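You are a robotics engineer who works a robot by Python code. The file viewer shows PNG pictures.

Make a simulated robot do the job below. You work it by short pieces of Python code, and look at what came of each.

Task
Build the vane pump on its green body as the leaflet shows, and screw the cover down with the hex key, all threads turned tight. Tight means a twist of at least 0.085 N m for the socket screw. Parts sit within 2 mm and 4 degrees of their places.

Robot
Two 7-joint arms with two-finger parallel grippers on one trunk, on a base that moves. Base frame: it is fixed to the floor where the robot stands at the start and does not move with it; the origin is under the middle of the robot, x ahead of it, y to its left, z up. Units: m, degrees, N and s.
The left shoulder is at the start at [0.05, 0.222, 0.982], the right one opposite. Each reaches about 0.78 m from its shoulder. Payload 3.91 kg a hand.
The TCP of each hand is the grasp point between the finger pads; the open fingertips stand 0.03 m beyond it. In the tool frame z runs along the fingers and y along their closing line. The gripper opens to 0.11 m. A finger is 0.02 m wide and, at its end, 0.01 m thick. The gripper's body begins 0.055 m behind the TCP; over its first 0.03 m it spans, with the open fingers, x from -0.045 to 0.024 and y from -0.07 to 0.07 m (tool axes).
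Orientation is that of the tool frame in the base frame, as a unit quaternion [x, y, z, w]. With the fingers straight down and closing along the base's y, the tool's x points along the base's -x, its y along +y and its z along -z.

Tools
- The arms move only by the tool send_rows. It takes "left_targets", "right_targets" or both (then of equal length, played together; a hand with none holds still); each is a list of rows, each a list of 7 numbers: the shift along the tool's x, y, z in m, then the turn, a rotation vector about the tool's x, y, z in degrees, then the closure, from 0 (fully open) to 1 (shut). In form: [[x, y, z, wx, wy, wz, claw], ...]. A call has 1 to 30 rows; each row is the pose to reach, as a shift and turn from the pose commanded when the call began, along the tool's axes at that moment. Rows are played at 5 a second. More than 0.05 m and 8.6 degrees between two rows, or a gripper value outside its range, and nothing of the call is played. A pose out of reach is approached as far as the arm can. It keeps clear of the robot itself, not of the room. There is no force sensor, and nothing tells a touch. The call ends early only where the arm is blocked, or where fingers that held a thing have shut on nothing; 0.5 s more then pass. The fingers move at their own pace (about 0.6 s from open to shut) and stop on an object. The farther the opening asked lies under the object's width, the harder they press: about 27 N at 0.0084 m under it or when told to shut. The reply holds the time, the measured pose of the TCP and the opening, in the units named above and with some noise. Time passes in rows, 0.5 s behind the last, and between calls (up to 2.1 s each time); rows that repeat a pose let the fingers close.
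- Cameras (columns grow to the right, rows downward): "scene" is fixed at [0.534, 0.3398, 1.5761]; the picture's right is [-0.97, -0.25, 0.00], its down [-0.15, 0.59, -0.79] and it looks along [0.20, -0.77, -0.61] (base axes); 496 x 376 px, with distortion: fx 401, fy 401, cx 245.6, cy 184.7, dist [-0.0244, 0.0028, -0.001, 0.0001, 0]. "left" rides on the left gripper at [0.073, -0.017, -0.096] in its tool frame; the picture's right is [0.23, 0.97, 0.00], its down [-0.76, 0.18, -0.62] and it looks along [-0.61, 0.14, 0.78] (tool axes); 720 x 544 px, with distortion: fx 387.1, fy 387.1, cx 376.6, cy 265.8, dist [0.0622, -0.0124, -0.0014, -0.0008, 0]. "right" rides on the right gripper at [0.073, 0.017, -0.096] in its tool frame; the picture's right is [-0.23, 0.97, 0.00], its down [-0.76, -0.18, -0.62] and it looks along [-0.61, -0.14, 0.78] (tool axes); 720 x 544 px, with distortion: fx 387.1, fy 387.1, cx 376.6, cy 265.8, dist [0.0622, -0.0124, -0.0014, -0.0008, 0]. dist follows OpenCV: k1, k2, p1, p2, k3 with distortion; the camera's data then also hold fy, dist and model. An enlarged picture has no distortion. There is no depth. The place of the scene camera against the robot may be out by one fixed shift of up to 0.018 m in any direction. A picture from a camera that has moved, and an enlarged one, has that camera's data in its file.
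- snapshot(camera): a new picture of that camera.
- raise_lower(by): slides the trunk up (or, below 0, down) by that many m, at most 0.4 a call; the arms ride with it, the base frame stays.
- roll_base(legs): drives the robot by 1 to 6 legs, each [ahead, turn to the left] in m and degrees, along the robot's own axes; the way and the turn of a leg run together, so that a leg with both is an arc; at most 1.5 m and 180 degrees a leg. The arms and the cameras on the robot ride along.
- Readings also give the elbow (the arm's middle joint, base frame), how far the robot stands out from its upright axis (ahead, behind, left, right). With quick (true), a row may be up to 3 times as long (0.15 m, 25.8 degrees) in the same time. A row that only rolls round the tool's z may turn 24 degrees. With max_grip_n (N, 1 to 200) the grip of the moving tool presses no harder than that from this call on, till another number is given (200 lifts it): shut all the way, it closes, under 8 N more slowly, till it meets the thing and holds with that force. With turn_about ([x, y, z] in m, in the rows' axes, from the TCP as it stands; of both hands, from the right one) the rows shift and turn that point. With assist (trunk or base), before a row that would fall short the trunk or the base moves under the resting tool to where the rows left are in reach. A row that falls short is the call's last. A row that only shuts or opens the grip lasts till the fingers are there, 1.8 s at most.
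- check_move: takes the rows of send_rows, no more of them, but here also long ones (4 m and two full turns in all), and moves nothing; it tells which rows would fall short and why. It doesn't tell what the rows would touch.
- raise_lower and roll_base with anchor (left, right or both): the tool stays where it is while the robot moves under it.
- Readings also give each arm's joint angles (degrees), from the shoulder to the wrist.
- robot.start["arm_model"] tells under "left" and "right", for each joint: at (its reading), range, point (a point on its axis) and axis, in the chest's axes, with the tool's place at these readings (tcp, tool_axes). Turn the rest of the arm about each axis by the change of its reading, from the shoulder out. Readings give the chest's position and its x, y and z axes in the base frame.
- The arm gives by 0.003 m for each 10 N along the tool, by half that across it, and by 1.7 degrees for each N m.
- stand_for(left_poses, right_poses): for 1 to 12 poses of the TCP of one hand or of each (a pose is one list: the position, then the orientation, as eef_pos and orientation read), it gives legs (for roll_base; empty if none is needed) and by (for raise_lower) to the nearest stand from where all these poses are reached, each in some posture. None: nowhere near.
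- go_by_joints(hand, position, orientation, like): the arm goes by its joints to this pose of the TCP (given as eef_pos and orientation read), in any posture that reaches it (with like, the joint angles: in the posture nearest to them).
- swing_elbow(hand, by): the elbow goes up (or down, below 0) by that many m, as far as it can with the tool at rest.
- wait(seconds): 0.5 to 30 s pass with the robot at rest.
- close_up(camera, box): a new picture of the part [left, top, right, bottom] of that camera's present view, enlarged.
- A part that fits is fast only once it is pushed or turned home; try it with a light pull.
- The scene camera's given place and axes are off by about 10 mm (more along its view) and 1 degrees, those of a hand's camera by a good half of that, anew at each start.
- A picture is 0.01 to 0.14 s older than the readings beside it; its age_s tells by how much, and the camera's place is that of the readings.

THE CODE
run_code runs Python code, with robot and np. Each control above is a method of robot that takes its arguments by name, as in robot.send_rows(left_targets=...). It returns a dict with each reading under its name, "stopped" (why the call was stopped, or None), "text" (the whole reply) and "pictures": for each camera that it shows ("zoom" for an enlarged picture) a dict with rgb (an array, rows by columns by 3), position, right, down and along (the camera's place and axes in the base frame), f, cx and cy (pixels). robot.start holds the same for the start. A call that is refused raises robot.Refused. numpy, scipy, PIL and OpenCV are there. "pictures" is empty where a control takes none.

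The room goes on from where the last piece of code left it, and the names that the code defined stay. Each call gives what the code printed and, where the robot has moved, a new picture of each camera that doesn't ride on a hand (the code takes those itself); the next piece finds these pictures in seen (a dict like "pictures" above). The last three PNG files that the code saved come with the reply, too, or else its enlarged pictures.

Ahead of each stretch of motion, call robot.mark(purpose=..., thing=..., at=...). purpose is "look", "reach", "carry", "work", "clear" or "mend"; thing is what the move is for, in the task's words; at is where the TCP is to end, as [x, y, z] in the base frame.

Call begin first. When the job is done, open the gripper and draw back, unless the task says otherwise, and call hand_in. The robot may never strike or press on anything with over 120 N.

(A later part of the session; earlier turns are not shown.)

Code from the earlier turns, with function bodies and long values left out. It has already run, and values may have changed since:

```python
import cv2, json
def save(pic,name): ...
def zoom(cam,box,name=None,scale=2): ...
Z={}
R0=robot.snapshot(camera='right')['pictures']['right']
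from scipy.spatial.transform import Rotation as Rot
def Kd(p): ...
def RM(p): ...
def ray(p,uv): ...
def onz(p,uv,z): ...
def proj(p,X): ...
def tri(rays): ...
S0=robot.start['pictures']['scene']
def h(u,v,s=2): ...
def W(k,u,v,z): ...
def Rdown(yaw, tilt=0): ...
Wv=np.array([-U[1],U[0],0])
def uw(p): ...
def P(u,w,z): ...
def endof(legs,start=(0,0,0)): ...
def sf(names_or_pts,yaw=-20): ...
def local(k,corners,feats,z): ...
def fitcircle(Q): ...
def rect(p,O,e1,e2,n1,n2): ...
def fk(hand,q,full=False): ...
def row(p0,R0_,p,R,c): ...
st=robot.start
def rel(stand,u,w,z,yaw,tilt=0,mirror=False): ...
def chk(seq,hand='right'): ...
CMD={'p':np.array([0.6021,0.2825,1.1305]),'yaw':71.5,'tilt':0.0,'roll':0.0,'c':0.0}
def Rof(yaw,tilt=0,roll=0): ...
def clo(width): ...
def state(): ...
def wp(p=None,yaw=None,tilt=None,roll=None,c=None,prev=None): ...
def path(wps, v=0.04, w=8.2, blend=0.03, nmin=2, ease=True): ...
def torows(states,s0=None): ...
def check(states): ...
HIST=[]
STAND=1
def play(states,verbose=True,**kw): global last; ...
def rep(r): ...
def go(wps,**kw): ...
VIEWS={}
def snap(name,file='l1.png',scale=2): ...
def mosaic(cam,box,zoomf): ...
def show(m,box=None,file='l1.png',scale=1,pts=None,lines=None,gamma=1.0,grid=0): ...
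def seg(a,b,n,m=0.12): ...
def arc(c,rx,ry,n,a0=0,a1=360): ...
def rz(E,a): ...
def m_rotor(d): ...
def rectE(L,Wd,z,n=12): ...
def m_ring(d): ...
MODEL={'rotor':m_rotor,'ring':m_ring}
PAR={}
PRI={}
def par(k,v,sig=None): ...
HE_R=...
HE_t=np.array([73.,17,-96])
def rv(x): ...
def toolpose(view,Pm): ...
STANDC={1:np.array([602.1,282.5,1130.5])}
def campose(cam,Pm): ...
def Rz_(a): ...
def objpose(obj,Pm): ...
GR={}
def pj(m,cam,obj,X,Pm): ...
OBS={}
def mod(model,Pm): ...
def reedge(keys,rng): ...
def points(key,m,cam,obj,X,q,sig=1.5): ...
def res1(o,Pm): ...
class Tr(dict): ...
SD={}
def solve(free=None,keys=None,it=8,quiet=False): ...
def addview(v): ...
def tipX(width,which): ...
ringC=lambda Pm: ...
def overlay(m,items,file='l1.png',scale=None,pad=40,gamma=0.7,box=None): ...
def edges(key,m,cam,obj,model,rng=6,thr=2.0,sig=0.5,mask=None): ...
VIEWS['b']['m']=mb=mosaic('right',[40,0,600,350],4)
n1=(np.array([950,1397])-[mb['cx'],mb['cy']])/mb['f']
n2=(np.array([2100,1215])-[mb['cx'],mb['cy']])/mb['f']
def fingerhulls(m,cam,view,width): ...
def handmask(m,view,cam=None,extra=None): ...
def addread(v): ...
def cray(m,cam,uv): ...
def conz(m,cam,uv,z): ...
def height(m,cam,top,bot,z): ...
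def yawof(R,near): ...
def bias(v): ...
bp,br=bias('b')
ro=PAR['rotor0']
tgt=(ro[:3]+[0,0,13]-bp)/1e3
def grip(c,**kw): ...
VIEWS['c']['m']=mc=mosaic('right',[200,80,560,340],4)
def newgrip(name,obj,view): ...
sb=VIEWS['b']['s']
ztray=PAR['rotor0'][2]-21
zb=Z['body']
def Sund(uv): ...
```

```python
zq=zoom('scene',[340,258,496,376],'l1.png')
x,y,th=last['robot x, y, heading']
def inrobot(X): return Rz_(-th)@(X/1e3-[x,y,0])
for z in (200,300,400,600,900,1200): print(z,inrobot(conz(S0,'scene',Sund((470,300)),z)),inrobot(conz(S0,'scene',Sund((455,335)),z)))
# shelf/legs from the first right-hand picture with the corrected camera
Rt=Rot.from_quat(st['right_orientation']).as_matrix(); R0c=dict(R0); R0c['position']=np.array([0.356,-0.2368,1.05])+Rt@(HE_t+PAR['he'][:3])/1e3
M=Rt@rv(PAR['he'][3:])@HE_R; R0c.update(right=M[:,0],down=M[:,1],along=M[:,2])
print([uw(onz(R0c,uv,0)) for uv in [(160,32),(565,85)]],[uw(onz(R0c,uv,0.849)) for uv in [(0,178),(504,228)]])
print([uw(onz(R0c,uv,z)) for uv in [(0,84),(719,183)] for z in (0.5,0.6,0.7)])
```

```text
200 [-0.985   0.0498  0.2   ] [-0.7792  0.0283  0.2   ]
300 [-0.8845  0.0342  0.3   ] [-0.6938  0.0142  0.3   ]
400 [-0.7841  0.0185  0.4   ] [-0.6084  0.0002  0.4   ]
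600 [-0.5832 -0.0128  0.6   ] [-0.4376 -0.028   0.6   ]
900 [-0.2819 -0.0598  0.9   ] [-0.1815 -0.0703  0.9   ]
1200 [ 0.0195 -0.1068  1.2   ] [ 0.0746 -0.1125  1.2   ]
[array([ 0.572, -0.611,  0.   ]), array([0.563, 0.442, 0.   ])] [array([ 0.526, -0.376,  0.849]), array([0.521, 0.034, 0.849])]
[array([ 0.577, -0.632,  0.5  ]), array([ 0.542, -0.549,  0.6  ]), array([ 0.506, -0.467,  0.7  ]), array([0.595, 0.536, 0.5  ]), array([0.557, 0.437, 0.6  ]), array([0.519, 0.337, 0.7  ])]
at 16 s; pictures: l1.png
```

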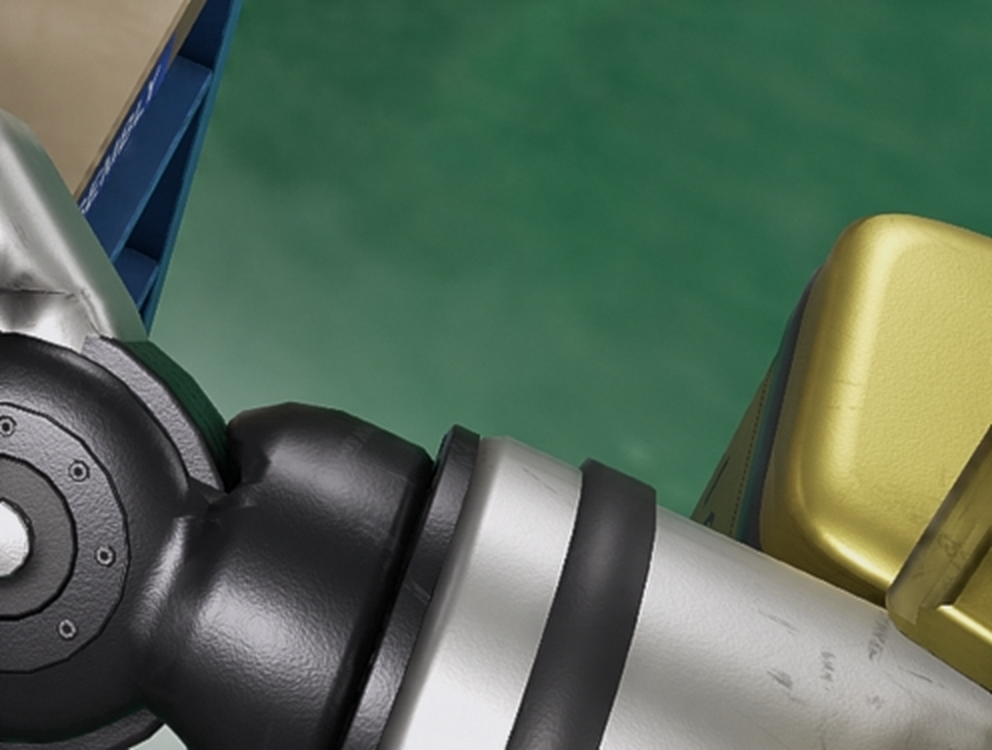

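```python
robot.mark(purpose='carry',thing='rotor',at=[0.811,-0.793,0.918])
p_=CMD['p'].copy()
go([dict(p=p_+[0,0,0.04]),dict(p=p_+[0,0,0.085]-0.07*Wv,yaw=-130)],v=0.035)
def baseT(r):
    x,y,th=r['robot x, y, heading']; return np.array([x,y,0]),th
def drive(legs):
    global STAND,last
    b0,t0=baseT(last); r=robot.roll_base(legs=legs); b1,t1=baseT(r); last=r
    CMD['p']=b1+Rz_(t1-t0)@(CMD['p']-b0); CMD['yaw']+=t1-t0
    STAND+=1; STANDC[STAND]=CMD['p']*1e3; par('b_%d'%STAND,PAR['b_%d'%(STAND-1)],[1.5,1.5,.5,.05,.05,.2])
    HIST.append((STAND,state(),{k:v for k,v in r.items() if k!='pictures'}))
    print('stopped',r['stopped'],'base',uw(b1),t1+20,'shoulder',uw(b1+Rz_(t1)@[0.05,-0.2222,0])); rep(r); return r
r=drive([[-0.555,0]]); print(r['text'])
p=snap('d'); addview('d'); addread('d')
```

```text
t 17.2 cmd [   0.9284   -0.1923    0.9785 -130.        0.        0.    ] err mm [-0.2  1.  -0.5] deg [ 0.   -0.    0.41] w 0.0494 q [50.7, 138.4, -79.3, 75.3, -57.8, 81.8, -41.4] trunk 1.0622
stopped None base [ 0.256 -0.453  0.   ] 91.8 shoulder [ 0.476 -0.396  0.   ]
t 20.2 cmd [   0.7515   -0.7233    0.9785 -129.7       0.        0.    ] err mm [-2.3 -2.6  0.1] deg [ 0.05 -0.1  -0.14] w 0.0494 q [50.4, 138.3, -79.2, 75.3, -57.6, 81.8, -40.9] trunk 1.0627
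time: 20.2
left_eef_pos: [0.1688, -0.0312, 1.1248]
left_orientation: [-0.586, 0.81, 0.0, 0.002]
left_gripper_width: 0.1103
left_joint angles: [114.5, 13.0, -79.3, 61.0, -75.6, 115.0, -126.5]
left_elbow: [-0.0691, -0.1293, 1.1875]
right_eef_pos: [0.7492, -0.7259, 0.9786]
right_orientation: [0.906, 0.424, 0.001, 0.0]
right_gripper_width: 0.0494
right_joint angles: [50.4, 138.3, -79.2, 75.3, -57.6, 81.8, -40.9]
right_elbow: [0.4643, -0.754, 1.1966]
trunk travel left (down, up): [-0.305, 0.178]
robot x, y, heading: [0.0854, -0.5133, 71.8]
stands out: [0.532, 0.293, 0.339, 0.764]
chest position: [0.0855, -0.5149, 1.0627]
chest axes: [[0.3135, 0.9496, 0.0012], [-0.9496, 0.3135, 0.0003], [-0.0001, -0.0012, 1.0]]
at 20 s; pictures: scene, l1.png
```

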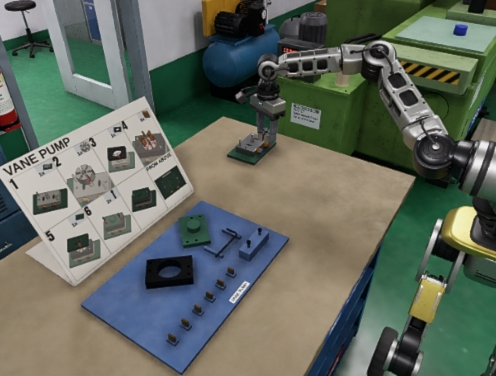

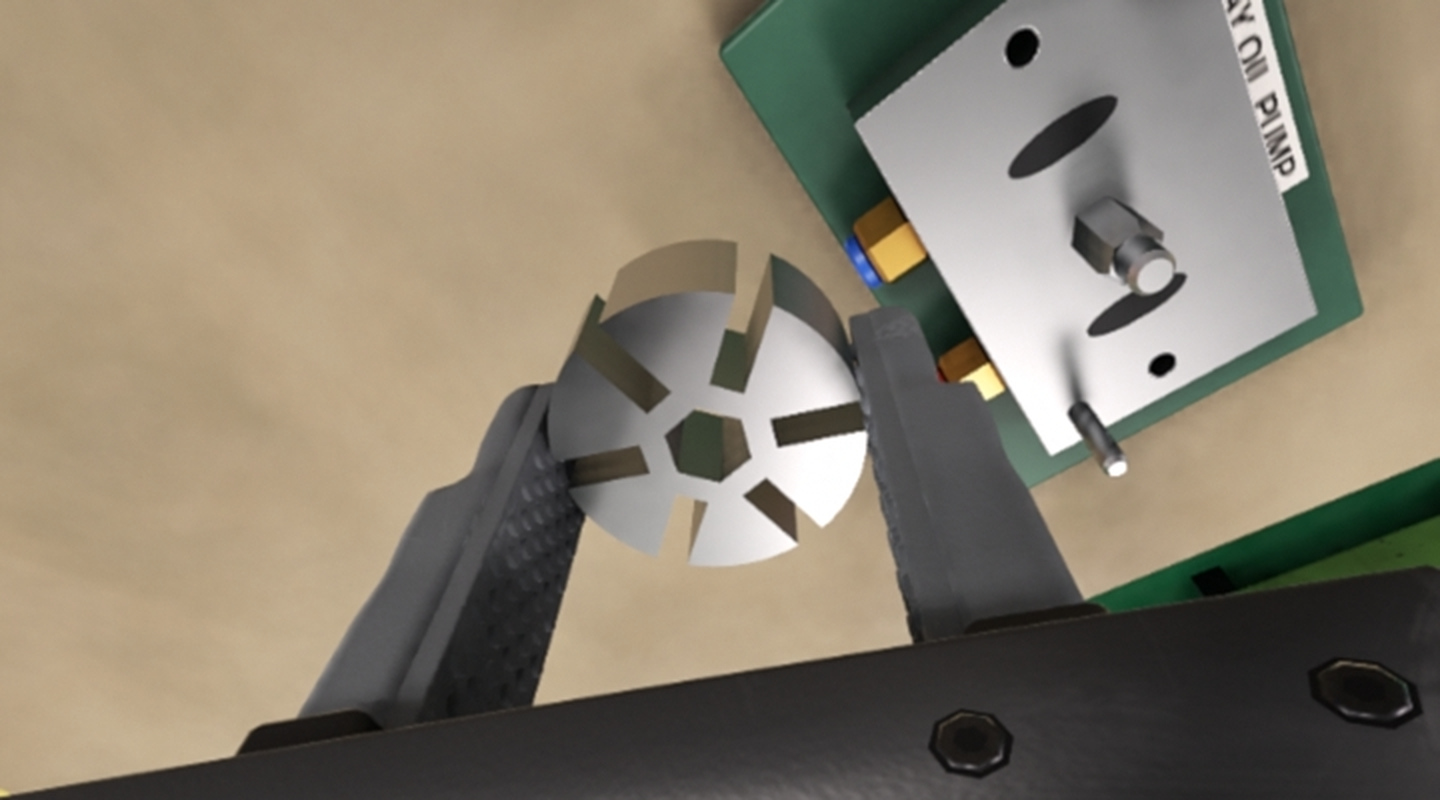

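```python
VIEWS['d']['m']=md=mosaic('right',[260,0,700,300],4)
VIEWS['d']['s']=sd=mosaic('scene',[215,115,297,177],6)
show(md,[550,0,1750,1050],'l1.png',1)
show(sd,None,'l2.png',2.5,gamma=.8)
zq=zoom('scene',[320,244,496,376],'l3.png')
x,y,th=last['robot x, y, heading']
for z in (0,100,150,200,250): print(z,inrobot(conz(S0,'scene',Sund((383,329)),z)),inrobot(conz(S0,'scene',Sund((369,368)),z)))
```

```text
0 [-0.2486 -0.2181  0.    ] [-0.0398 -0.2105  0.    ]
100 [-0.1721 -0.215   0.1   ] [ 0.0234 -0.2078  0.1   ]
150 [-0.1338 -0.2134  0.15  ] [ 0.055  -0.2065  0.15  ]
200 [-0.0955 -0.2118  0.2   ] [ 0.0865 -0.2051  0.2   ]
250 [-0.0573 -0.2102  0.25  ] [ 0.1181 -0.2038  0.25  ]
at 20 s; pictures: l1.png, l2.png, l3.png
```

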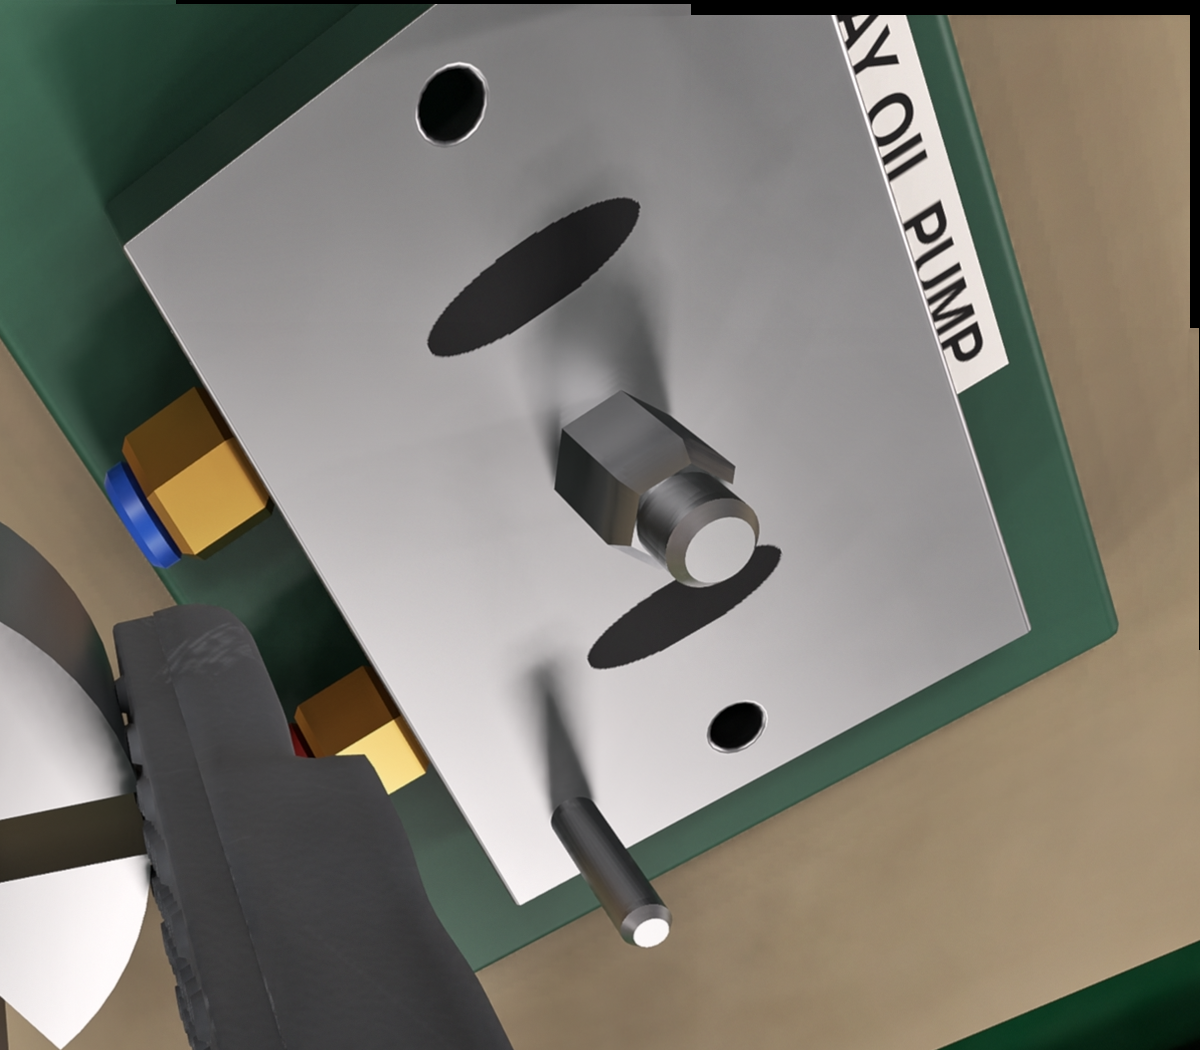

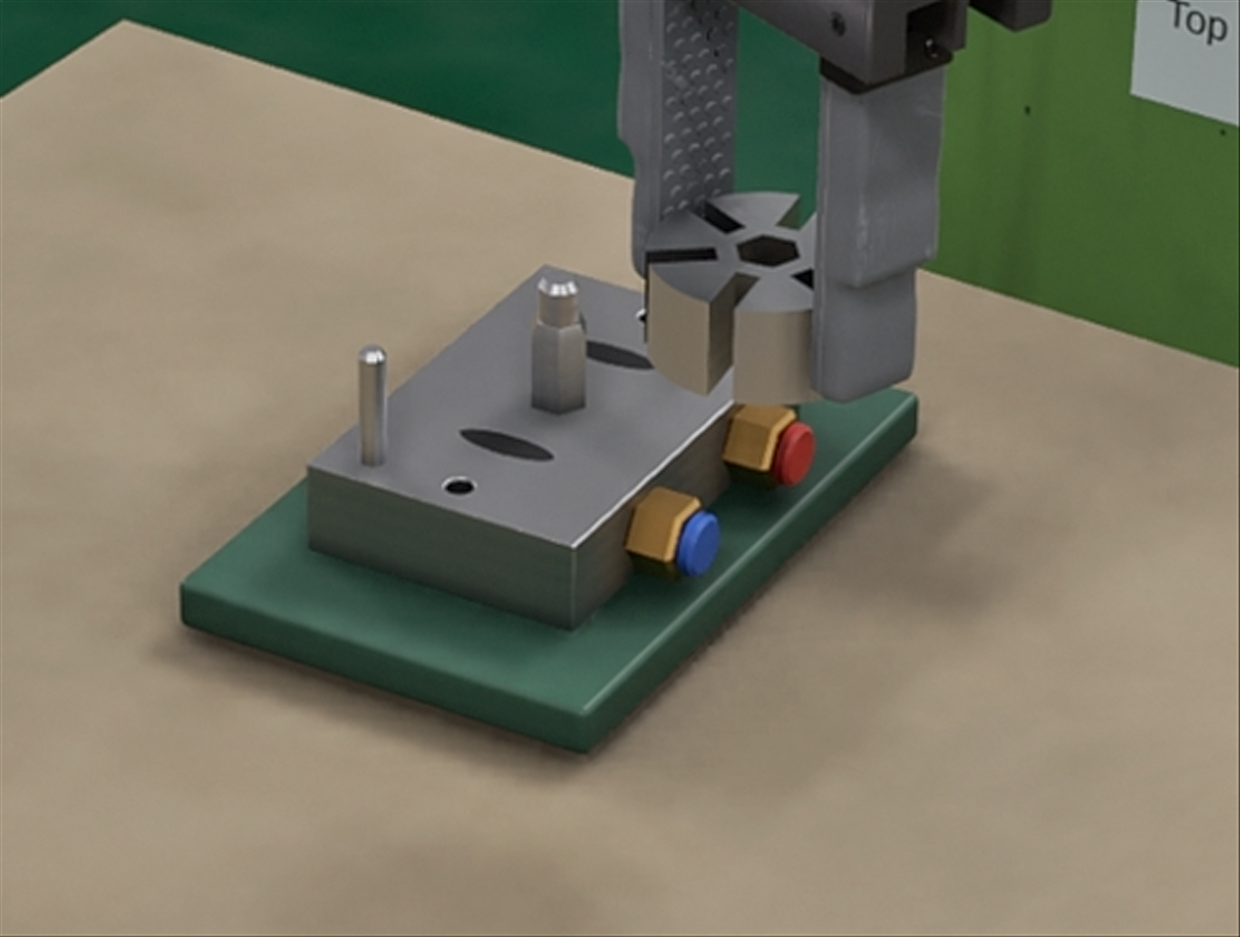

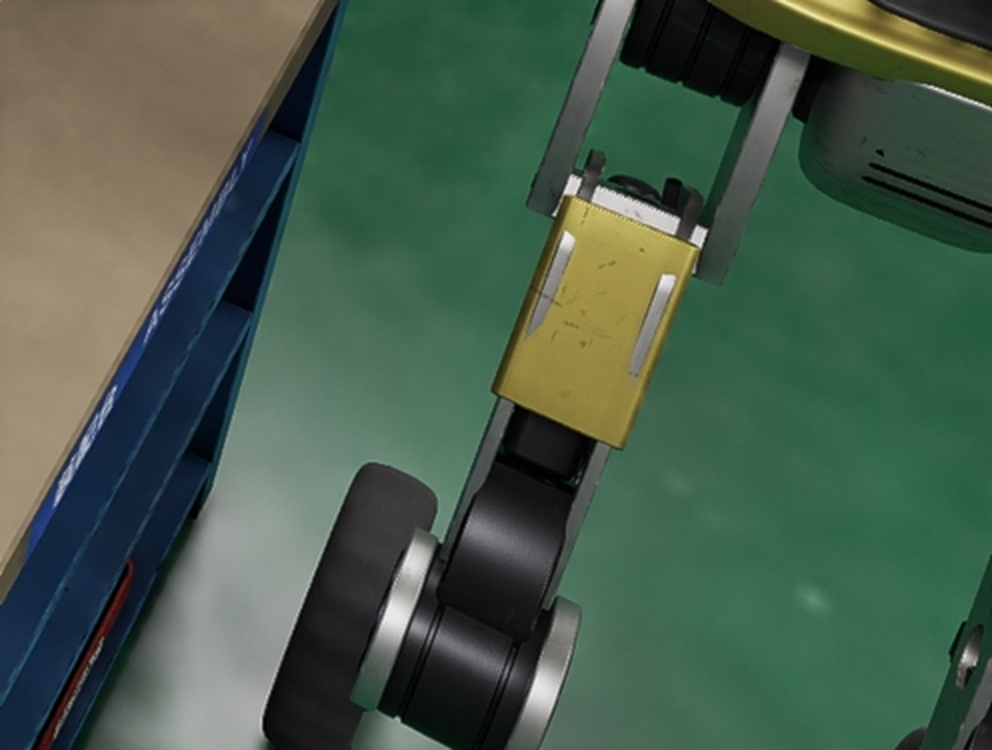

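```python
PRI['b_2']=(PRI['b_2'][0],np.array([4,4,.7,.06,.06,.4]))
def tag(E,t): return np.c_[E[:,:6],np.full(len(E),t)]
def m_body(d):
    L,Wd,rh,af,hy,zs_,rs_,zd,rd,px,pa,pb=d; e=af/2/np.sqrt(3)
    return np.vstack([tag(rectE(L,Wd,0),0),tag(arc([43,0,0],rh,rh,12),1),tag(arc([-43,0,0],rh,rh,12),1)]+[tag(rz(seg([af/2,-e,0],[af/2,e,0],4,.2),hy+60*k),2) for k in range(6)]+
      [tag(arc([0,0,zs_],rs_,rs_,14),3),tag(arc([43,-22,zd],rd,rd,10),4),tag(arc([-43,22,zd],rd,rd,10),4),tag(arc([px,0,0],pa,pb,16),5),tag(arc([-px,0,0],pa,pb,16),5)])
MODEL['body']=m_body
par('d_body',[104,68,3,12,0,31,3.5,31,1.8,22,3.5,12],[.5,.5,.5,.5,3,3,1,3,1,2,2,2])
par('body',[811,-793,884,-106.3])
o_=np.array([550,0])
points('d_body',md,'d','body',lambda Pm:np.array([[-52,-34,0],[52,-34,0],[52,34,0],[-43,0,0],[43,0,0],[0,0,Pm['d_body'][5]],[43,-22,Pm['d_body'][7]],[-Pm['d_body'][9],-Pm['d_body'][11],0],[-Pm['d_body'][9],Pm['d_body'][11],0]]),np.array([(123,246),(519,905),(1031,630),(451,104),(737,726),(720,550),(651,932),(430,350),(638,203)])+o_,2)
points('s_body',zb,'scene','body',lambda Pm:np.array([[-52,34,0],[52,34,0],[52,-34,0],[-52,-34,0],[-43,0,0],[43,0,0],[0,0,Pm['d_body'][5]],[43,-22,Pm['d_body'][7]],[-43,22,Pm['d_body'][7]]]),[h(*a) for a in [(239,333),(486,123),(752,199),(515,416),(396,352),(596,177),(500,141),(687,89),(306,210)]],1)
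solve(quiet=True); print(PAR['body'],PAR['d_body'],PAR['b_2'])
def facing(cam,obj):
    c,_=campose(cam,PAR); t,R=objpose(obj,PAR); return R.T@(c-t)
def bodymask(cam,skip=()):
    def f(E,q):
        c=facing(cam,'body'); nrm=np.c_[E[:,4],-E[:,3]]
        return ((E[:,6]!=2)|(nrm@c[:2]/np.linalg.norm(c[:2])>0.15))&~np.isin(E[:,6],skip)
    return f
def topmask(E,q): return q[:,1]>25
for rng in (8,4,2.5):
    edges('d_body',md,'d','body','body',rng,mask=lambda E,q:bodymask('d')(E,q)&topmask(E,q))
    edges('s_body',zb,'scene','body','body',min(rng,3),mask=bodymask('scene',(3,4)))
    solve(quiet=True)
overlay(md,[('d','body','body'),('d',('g_rotor','d'),'rotor')],box=[0,0,1750,1150])
overlay(sd,[('scene','body','body'),('scene',('g_rotor','d'),'rotor')],'l2.png')
for rng in (4,2.5):
    edges('d_rotor',md,'d',('g_rotor','d'),'rotor',rng); edges('ds_rotor',sd,'scene',('g_rotor','d'),'rotor',rng,mask=handmask(sd,'d','scene'))
    solve(quiet=rng>3)
```

```text
[ 809.2082 -790.6054  885.1789 -106.425 ] [104.      68.       3.      12.       0.      30.7734   3.5     28.2864   1.8     22.9078   3.5     12.0091] [-2.2501 -3.4694  0.3939  0.0315 -0.0281 -0.1636]
l1.png box [0, 0, 1750, 1150] scale 0.686
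l2.png box [88, 37, 396, 256] scale 3.896
d_rotor [25.   12.44  5.49 10.55] +- [0.02 0.01 0.01 0.01]
d_ring [103.99  67.99  42.98  21.99   3.28   3.18  28.22  26.3 ] +- [0.04 0.04 0.02 0.03 0.02 0.02 0.03 0.03]
he [-9.71  4.28  4.04 -0.33  0.24 -0.01] +- [0.74 0.18 0.79 0.05 0.05 0.07]
sc [  8.5   -2.89 -10.19  -0.89  -0.44  -0.24] +- [0.97 0.86 1.01 0.04 0.04 0.06]
b_1 [-0.92  0.65  0.28  0.04 -0.02  0.03] +- [0.44 0.42 0.42 0.04 0.04 0.05]
t_a [-0.15 -0.19 -0.66  0.06 -0.14  0.14] +- [0.3  0.27 0.26 0.05 0.05 0.05]
rotor0 [ 951.65 -124.96  881.17   24.4 ] +- [0.44 0.72 0.83 0.07]
ring0 [ 861.34 -210.59  881.48 -157.67] +- [0.44 0.7  0.84 0.07]
tip [-0.    9.92  0.63 29.84] +- [0.72 0.1  0.14 0.69]
t_b [-0.15  0.48  0.55  0.06  0.02 -0.01] +- [0.3  0.27 0.26 0.05 0.06 0.05]
t_c [ 0.   -0.08  0.2   0.06  0.03 -0.04] +- [0.35 0.35 0.35 0.07 0.07 0.07]
g_rotor [ 1.13 -0.08 13.1  -0.01  0.05  0.11] +- [0.72 0.1  0.78 0.06 0.06 0.07]
b_2 [-2.2  -3.36  0.47  0.03 -0.02 -0.23] +- [0.65 0.61 0.45 0.05 0.05 0.11]
t_d [-0.01 -0.04  0.11 -0.02 -0.02 -0.02] +- [0.4  0.4  0.36 0.06 0.06 0.1 ]
d_body [104.06  67.66   3.32  12.03  -0.09  31.12   3.34  28.16   2.05  22.92   4.    12.  ] +- [0.06 0.04 0.01 0.04 0.61 0.06 0.01 0.06 0.02 0.02 0.02 0.03]
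body [ 809.01 -790.45  885.48 -106.46] +- [0.75 0.75 0.89 0.08]
{'a_tip': (8, 1.45), 'a_ring': (118, 0.07), 's_ring': (118, 0.09), 'a_rotor': (132, 0.09), 's_rotor': (131, 0.06), 'as_tip': (6, 0.32), 'a_read': (12, 0.2), 'b_read': (12, 0.06), 'b_rotor': (132, 0.08), 'b_ring': (34, 0.06), 'b_tip': (8, 0.63), 'c_read': (12, 0.17), 'c_rotor': (132, 0.08), 'd_read': (12, 0.11), 'd_body': (128, 0.21), 's_body': (108, 0.36), 'd_rotor': (132, 0.15), 'ds_rotor': (45, 0.09)}
at 20 s; pictures: l1.png, l2.png
```

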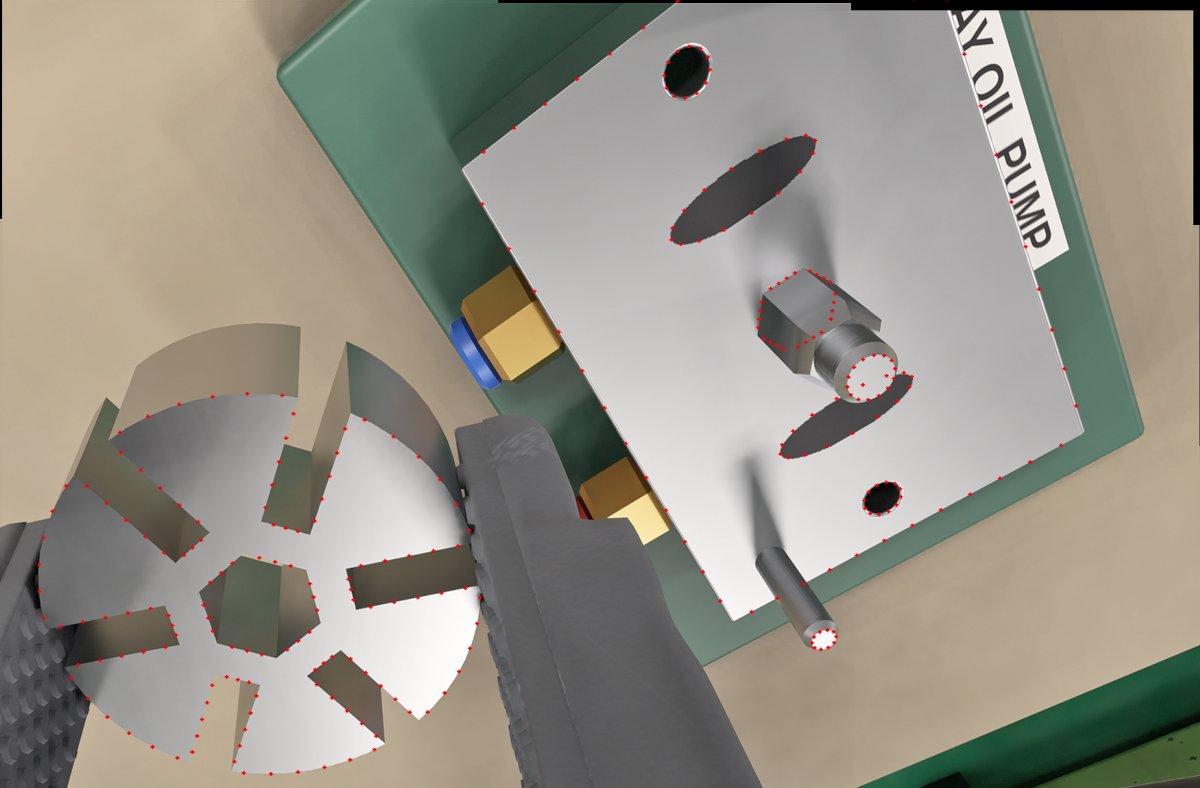

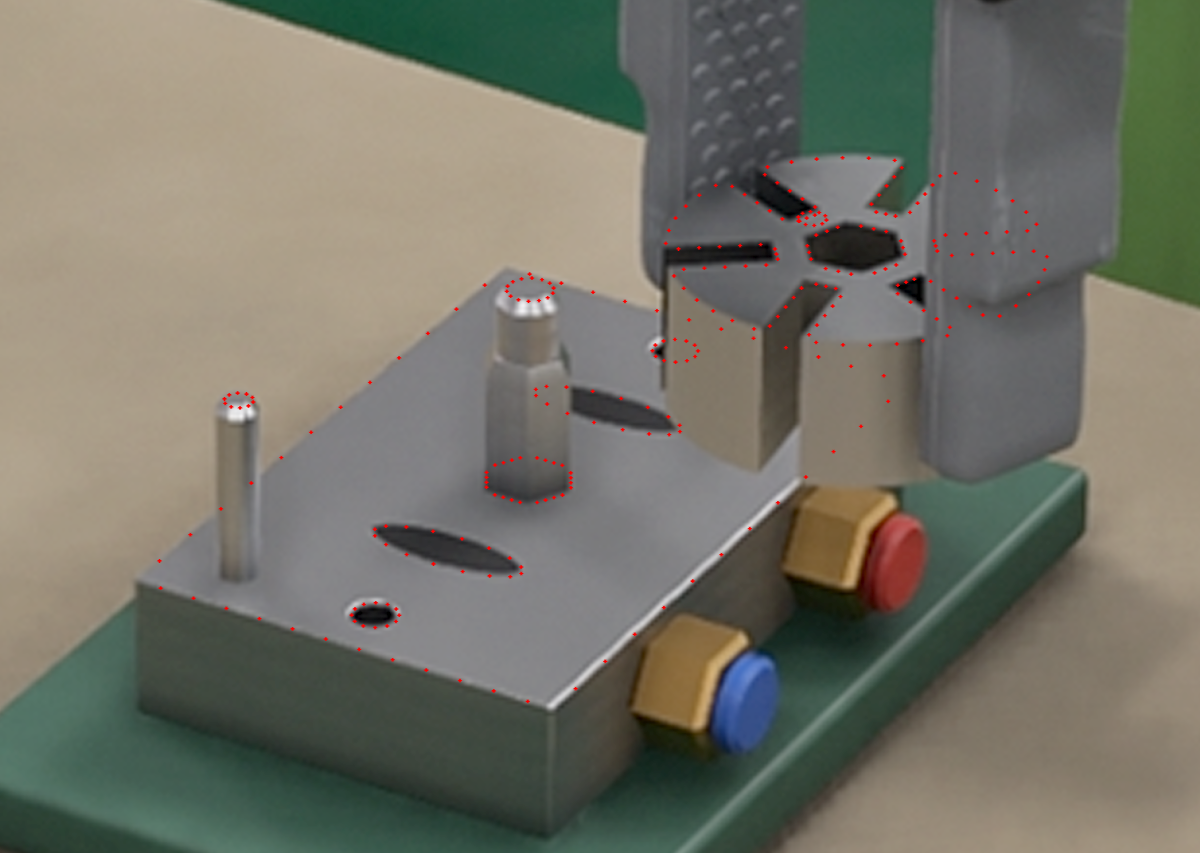

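```python
def ang(R,near):
    a=Rot.from_matrix(R@np.diag([-1.,1,-1])).as_euler('ZYX',degrees=True)
    return a[0]+360*np.round((near-a[0])/360),-a[1],-a[2]
def cmdfor(t,R,view,near=None,local=True):
    """command that puts the true tool at (t mm, R), using the error seen at view"""
    s=VIEWS[view]['cmd']; ta,Ra=toolpose(view,PAR); Rb=rv(PAR['b_%d'%VIEWS[view]['stand']][3:])
    dR=Ra@Rof(*s[3:6]).as_matrix().T
    y,ti,ro=ang(dR.T@R,CMD['yaw'] if near is None else near)
    return dict(p=s[:3]+Rb.T@(t-ta)/1e3,yaw=y,tilt=ti,roll=ro)
def toolfor(g,to,Ro):
    Rg=rv(PAR[g][3:])@GR[g]; R=Ro@Rg.T; return np.array(to)-R@PAR[g][:3],R
def relerr(g,view,to,Ro):
    t,R=objpose((g,view),PAR); return np.round(t-to,2),np.round(Rot.from_matrix(R@Ro.T).as_rotvec(degrees=True),2)
B=PAR['body']; print(relerr('g_rotor','d',B[:3],Rz_(B[3]+120)))
c=cmdfor(*toolfor('g_rotor',B[:3]+[0,0,56.2],Rz_(B[3]+120)),'d'); print(c)
go([dict(p=(CMD['p']+c['p'])/2+[0,0,0.008],yaw=(CMD['yaw']+c['yaw'])/2),c],v=0.025)
p=snap('e',None); addview('e'); addread('e')
VIEWS['e']['m']=me=mosaic('right',[200,0,560,330],4)
VIEWS['e']['s']=se=mosaic('scene',[213,108,295,170],6)
overlay(me,[('e','body','body'),('e',('g_rotor','e'),'rotor')])
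overlay(se,[('scene','body','body'),('scene',('g_rotor','e'),'rotor')],'l2.png')
```

```text
(array([-59.01,  64.69,  80.48]), array([-0.06, -0.08,  6.41]))
{'p': array([ 0.8107, -0.7877,  0.9542]), 'yaw': np.float64(-136.1108828875269), 'tilt': np.float64(0.017421851281011983), 'roll': np.float64(0.09784847010545557)}
t 22.0 cmd [   0.8107   -0.7877    0.9542 -136.1109    0.0174    0.0978] err mm [-1.5 -2.2 -0.3] deg [-0.21 -0.02 -0.35] w 0.0494 q [53.1, 122.1, -85.8, 41.1, -57.0, 86.9, -53.0] trunk 1.0624
l1.png box [20, 0, 1186, 1164] scale 0.859
l2.png box [100, 50, 367, 298] scale 4
at 22 s; pictures: scene, l1.png, l2.png
```

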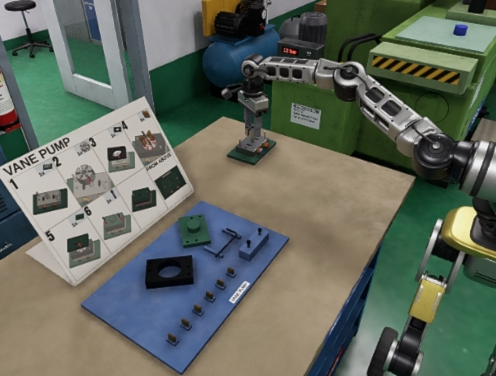

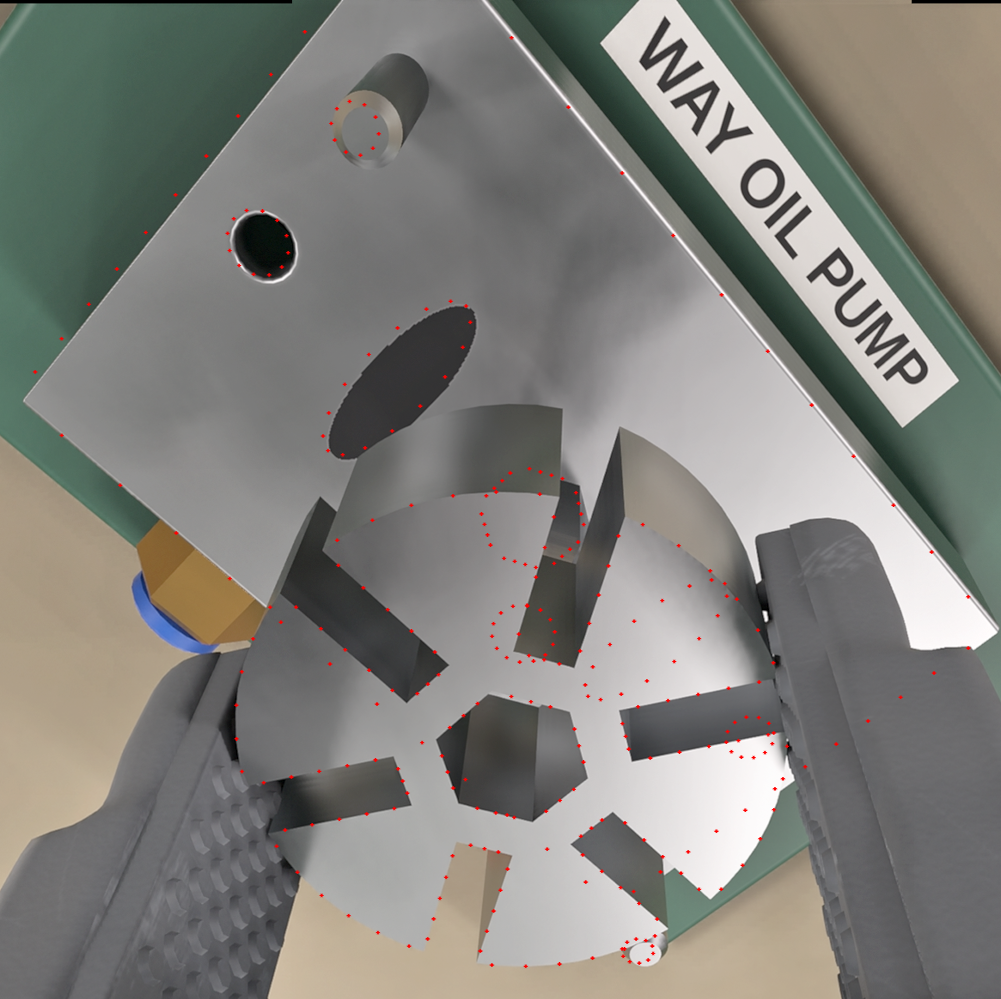

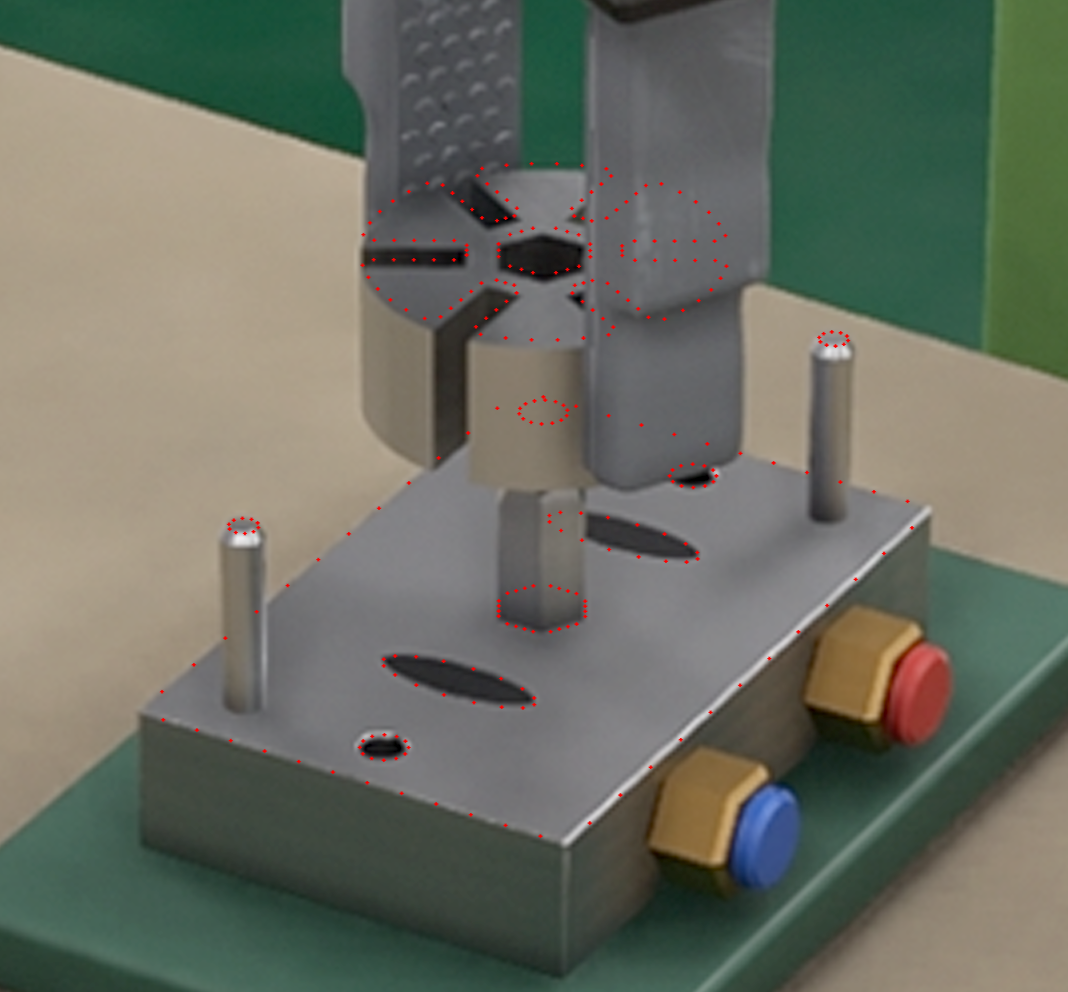

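```python
def cyl(r,z0,z1,c=(0,0)): return np.vstack([arc([c[0],c[1],z0],r,r,16)[:,:3],arc([c[0],c[1],z1],r,r,16)[:,:3]])
def boxp(L,Wd,z0,z1): return np.array([[a*L/2,b*Wd/2,z] for a in(-1,1) for b in (-1,1) for z in (z0,z1)],float)
def occl(m,cam,items,marg=4):
    def f(E,q):
        ok=np.ones(len(q),bool)
        for obj,X in items:
            Hh=cv2.convexHull(pj(m,cam,obj,X,PAR).astype('f4'))
            ok&=np.array([cv2.pointPolygonTest(Hh,(float(a),float(b)),True)<-marg for a,b in q])
        return ok
    return f
def AND(*fs): return lambda E,q:np.all([f(E,q) for f in fs],axis=0)
def addview(v): par('t_'+v,np.zeros(6),[.6,.6,.6,.12,.12,.15])
for v in 'abcde': PRI['t_'+v]=(np.zeros(6),np.array([.6,.6,.6,.12,.12,.15]))
points('e_body',me,'e','body',[[-52,-34,0],[-43,0,0],[-43,22,28.16],[43,-22,28.16]],np.array([(23,400),(264,246),(365,134),(645,954)])/0.859+[20,0],2)
solve(['t_e'],quiet=True)
for rng in (4,2.5):
    edges('e_body',me,'e','body','body',rng,mask=AND(bodymask('e'),topmask,handmask(me,'e'),occl(me,'e',[(('g_rotor','e'),cyl(25,0,-21))])))
    edges('e_rotor',me,'e',('g_rotor','e'),'rotor',rng); edges('es_rotor',se,'scene',('g_rotor','e'),'rotor',rng,mask=handmask(se,'e','scene'))
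    solve(quiet=True)
def brief(ps,ks):
    for f in ps: print(f,np.round(PAR[f],2),'+-',np.round(SD.get(f,0),2))
    print({k:(len(res1(OBS[k],PAR)),round(float(np.median(np.abs(res1(OBS[k],PAR)))),2)) for k in ks})
brief(['he','b_2','t_d','t_e','g_rotor','body'],['e_body','e_rotor','es_rotor'])
B=PAR['body']; print(relerr('g_rotor','e',B[:3],Rz_(B[3]+120)))
```

```text
he [-9.67  4.29  4.   -0.32  0.24 -0.02] +- [0.79 0.16 0.78 0.04 0.04 0.06]
b_2 [-2.08 -2.6   0.27  0.   -0.03 -0.23] +- [0.57 0.55 0.43 0.05 0.05 0.11]
t_d [ 0.09 -0.69  0.35  0.04 -0.03 -0.02] +- [0.43 0.43 0.37 0.06 0.06 0.1 ]
t_e [-0.11  0.61 -0.26 -0.22 -0.01 -0.05] +- [0.43 0.43 0.38 0.06 0.06 0.1 ]
g_rotor [ 1.14 -0.07 13.08 -0.    0.04  0.09] +- [0.78 0.1  0.78 0.05 0.05 0.07]
body [ 809.28 -790.25  885.6  -106.46] +- [0.68 0.69 0.85 0.07]
{'e_body': (69, 0.19), 'e_rotor': (132, 0.11), 'es_rotor': (17, 0.12)}
(array([-0.24,  1.14, 55.56]), array([-0.23,  0.02, -0.02]))
at 22 s; pictures: none, as the robot has not moved
```

```python
def look(v,hbox,sbox=None,prev=None,zf=4):
    snap(v,None); addview(v); addread(v)
    if prev: PAR['t_'+v][:]=PAR['t_'+prev]
    VIEWS[v]['m']=mosaic('right',hbox,zf)
    if sbox: VIEWS[v]['s']=mosaic('scene',sbox,6)
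    return VIEWS[v]['m'],VIEWS[v].get('s')
SB=[213,108,295,170]
def rotorview(v,prev):
    m,s=look(v,[200,0,560,330],SB,prev)
    for rng in (12,6,2.5):
        edges(v+'_body',m,v,'body','body',rng,mask=AND(bodymask(v),topmask,handmask(m,v),occl(m,v,[(('g_rotor',v),cyl(25,0,-21))])))
        solve(['t_'+v],quiet=True)
    edges(v+'_rotor',m,v,('g_rotor',v),'rotor',3)
    brief(['t_'+v],[v+'_body',v+'_rotor']); B=PAR['body']; print(relerr('g_rotor',v,B[:3],Rz_(B[3]+120)))
rotorview('e2','e')
c=cmdfor(*toolfor('g_rotor',B[:3]+[0,0,45],Rz_(B[3]+120)),'e2'); print(c)
c1=dict(c); c1['p']=c['p']+[0,0,0.008]
go([c1,c],v=0.005,blend=0.002)
rotorview('f','e2')
```

```text
t_e2 [-0.1   0.61 -0.24 -0.21 -0.01 -0.06] +- [0.03 0.03 0.04 0.03 0.03 0.01]
{'e2_body': (69, 0.21), 'e2_rotor': (132, 0.11)}
(array([-0.23,  1.14, 55.57]), array([-0.23,  0.02, -0.02]))
{'p': array([ 0.8109, -0.7889,  0.9436]), 'yaw': np.float64(-136.08834175281416), 'tilt': np.float64(-0.15801676724116778), 'roll': np.float64(0.24693056334457322)}
t 23.2 cmd [   0.8109   -0.7889    0.9436 -136.0883   -0.158     0.2469] err mm [-1.5 -1.5 -0.6] deg [-0.18 -0.01 -0.37] w 0.0494 q [54.8, 121.0, -87.6, 39.8, -56.8, 86.4, -53.8] trunk 1.0624
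t_f [ 1.05 -0.31  0.34  0.03  0.09 -0.09] +- [0.02 0.03 0.03 0.03 0.03 0.02]
{'f_body': (67, 0.21), 'f_rotor': (131, 0.1)}
(array([ 1.13, -0.86, 45.59]), array([ 0.24,  0.1 , -0.04]))
at 23 s; pictures: scene, 417_zoom.png, 418_zoom.png, 419_zoom.png
```

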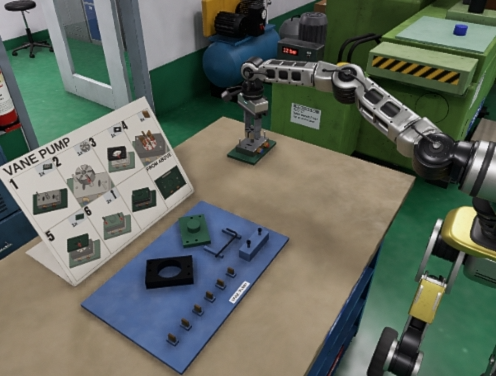

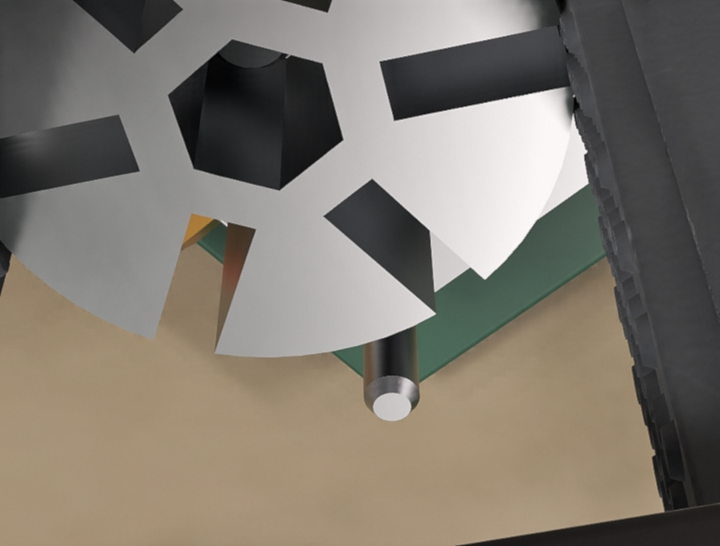

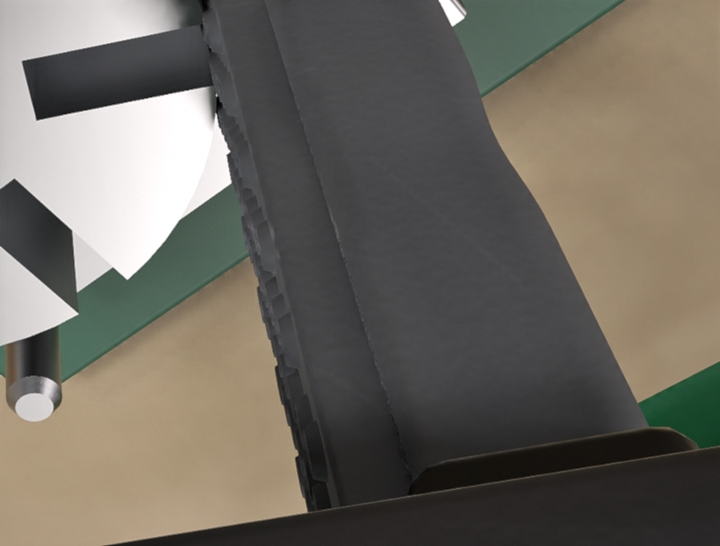

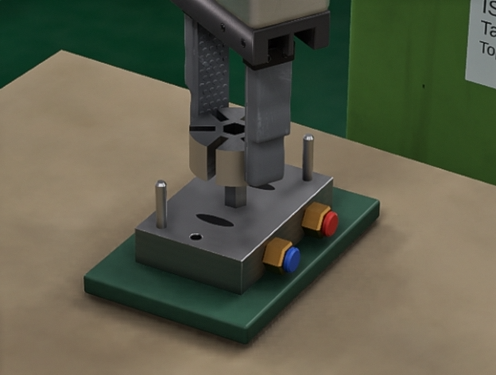

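```python
def shift(a,b,box):
    A=cv2.cvtColor(a['rgb'],cv2.COLOR_RGB2GRAY).astype('f4')[box[1]:box[3],box[0]:box[2]];Bb=cv2.cvtColor(b['rgb'],cv2.COLOR_RGB2GRAY).astype('f4')[box[1]:box[3],box[0]:box[2]]
    M=np.eye(2,3,dtype='f4'); cc,M=cv2.findTransformECC(A,Bb,M,cv2.MOTION_TRANSLATION); return M[:,2],cc
sf_=VIEWS['f']['s']; print('body shift px',shift(se,sf_,[80,240,300,345]),shift(se,sf_,[300,120,385,260]))
overlay(VIEWS['f']['m'],[('f','body','body'),('f',('g_rotor','f'),'rotor')])
overlay(sf_,[('scene','body','body'),('scene',('g_rotor','f'),'rotor')],'l2.png')
for v in ('d','e','e2','f'): print(v,res1(OBS[v+'_read'],PAR))
for S_,s,r in HIST[-4:]:
    pos,Rt=fk('right',r['right_joint angles']); A=np.array(r['chest axes']).T
    print(np.round((np.array([0.0855,-0.514,r['chest position'][2]])+Rz_(71.75)@pos-s[:3])*1e3,1),r['chest position'],r['robot x, y, heading'],r['chest axes'],r['trunk travel left (down, up)'])
```

```text
body shift px (array([-0.0029, -0.0099], dtype=float32), 0.9976224312448855) (array([ 0.0074, -0.0232], dtype=float32), 0.9994942304860603)
l1.png box [0, 0, 1196, 1228] scale 0.814
l2.png box [100, 66, 367, 298] scale 4
d [ 0.3449 -0.666   0.495   0.5597  0.923  -0.3208 -0.0109  0.0515 -0.1028  0.1126 -0.0483 -0.0519]
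e [-0.9236 -0.0103  0.3408  0.4308 -0.2097 -0.211  -0.007  -0.0212  0.0683  0.1315  0.0536  0.035 ]
e2 [-0.915  -0.0169  0.3551  0.4481 -0.2276 -0.1981 -0.0011 -0.0165  0.067   0.1374  0.0582  0.0336]
f [ 0.2638 -1.6207  1.269   1.2676 -1.0282  0.1355  0.2077  0.0818  0.0501  0.0876  0.0258  0.0306]
[-178.7 -532.9   -0.6] [0.264, 0.021, 1.0622] [0.2634, 0.0212, 71.5] [[0.3163, 0.9486, 0.0002], [-0.9486, 0.3163, 0.0004], [0.0003, -0.0003, 1.0]] [-0.304, 0.179]
[-1.6 -0.6  0. ] [0.0855, -0.5149, 1.0627] [0.0854, -0.5133, 71.8] [[0.3135, 0.9496, 0.0012], [-0.9496, 0.3135, 0.0003], [-0.0001, -0.0012, 1.0]] [-0.305, 0.178]
[-2.9 -1.6 -0.5] [0.0862, -0.5137, 1.0624] [0.0834, -0.513, 71.6] [[0.3135, 0.9496, 0.0], [-0.9496, 0.3135, 0.0003], [0.0003, -0.0001, 1.0]] [-0.305, 0.178]
[-1.3 -2.  -0.2] [0.0862, -0.5137, 1.0624] [0.0834, -0.513, 71.6] [[0.3135, 0.9496, 0.0], [-0.9496, 0.3135, 0.0003], [0.0002, -0.0001, 1.0]] [-0.305, 0.178]
at 23 s; pictures: l1.png, l2.png
```

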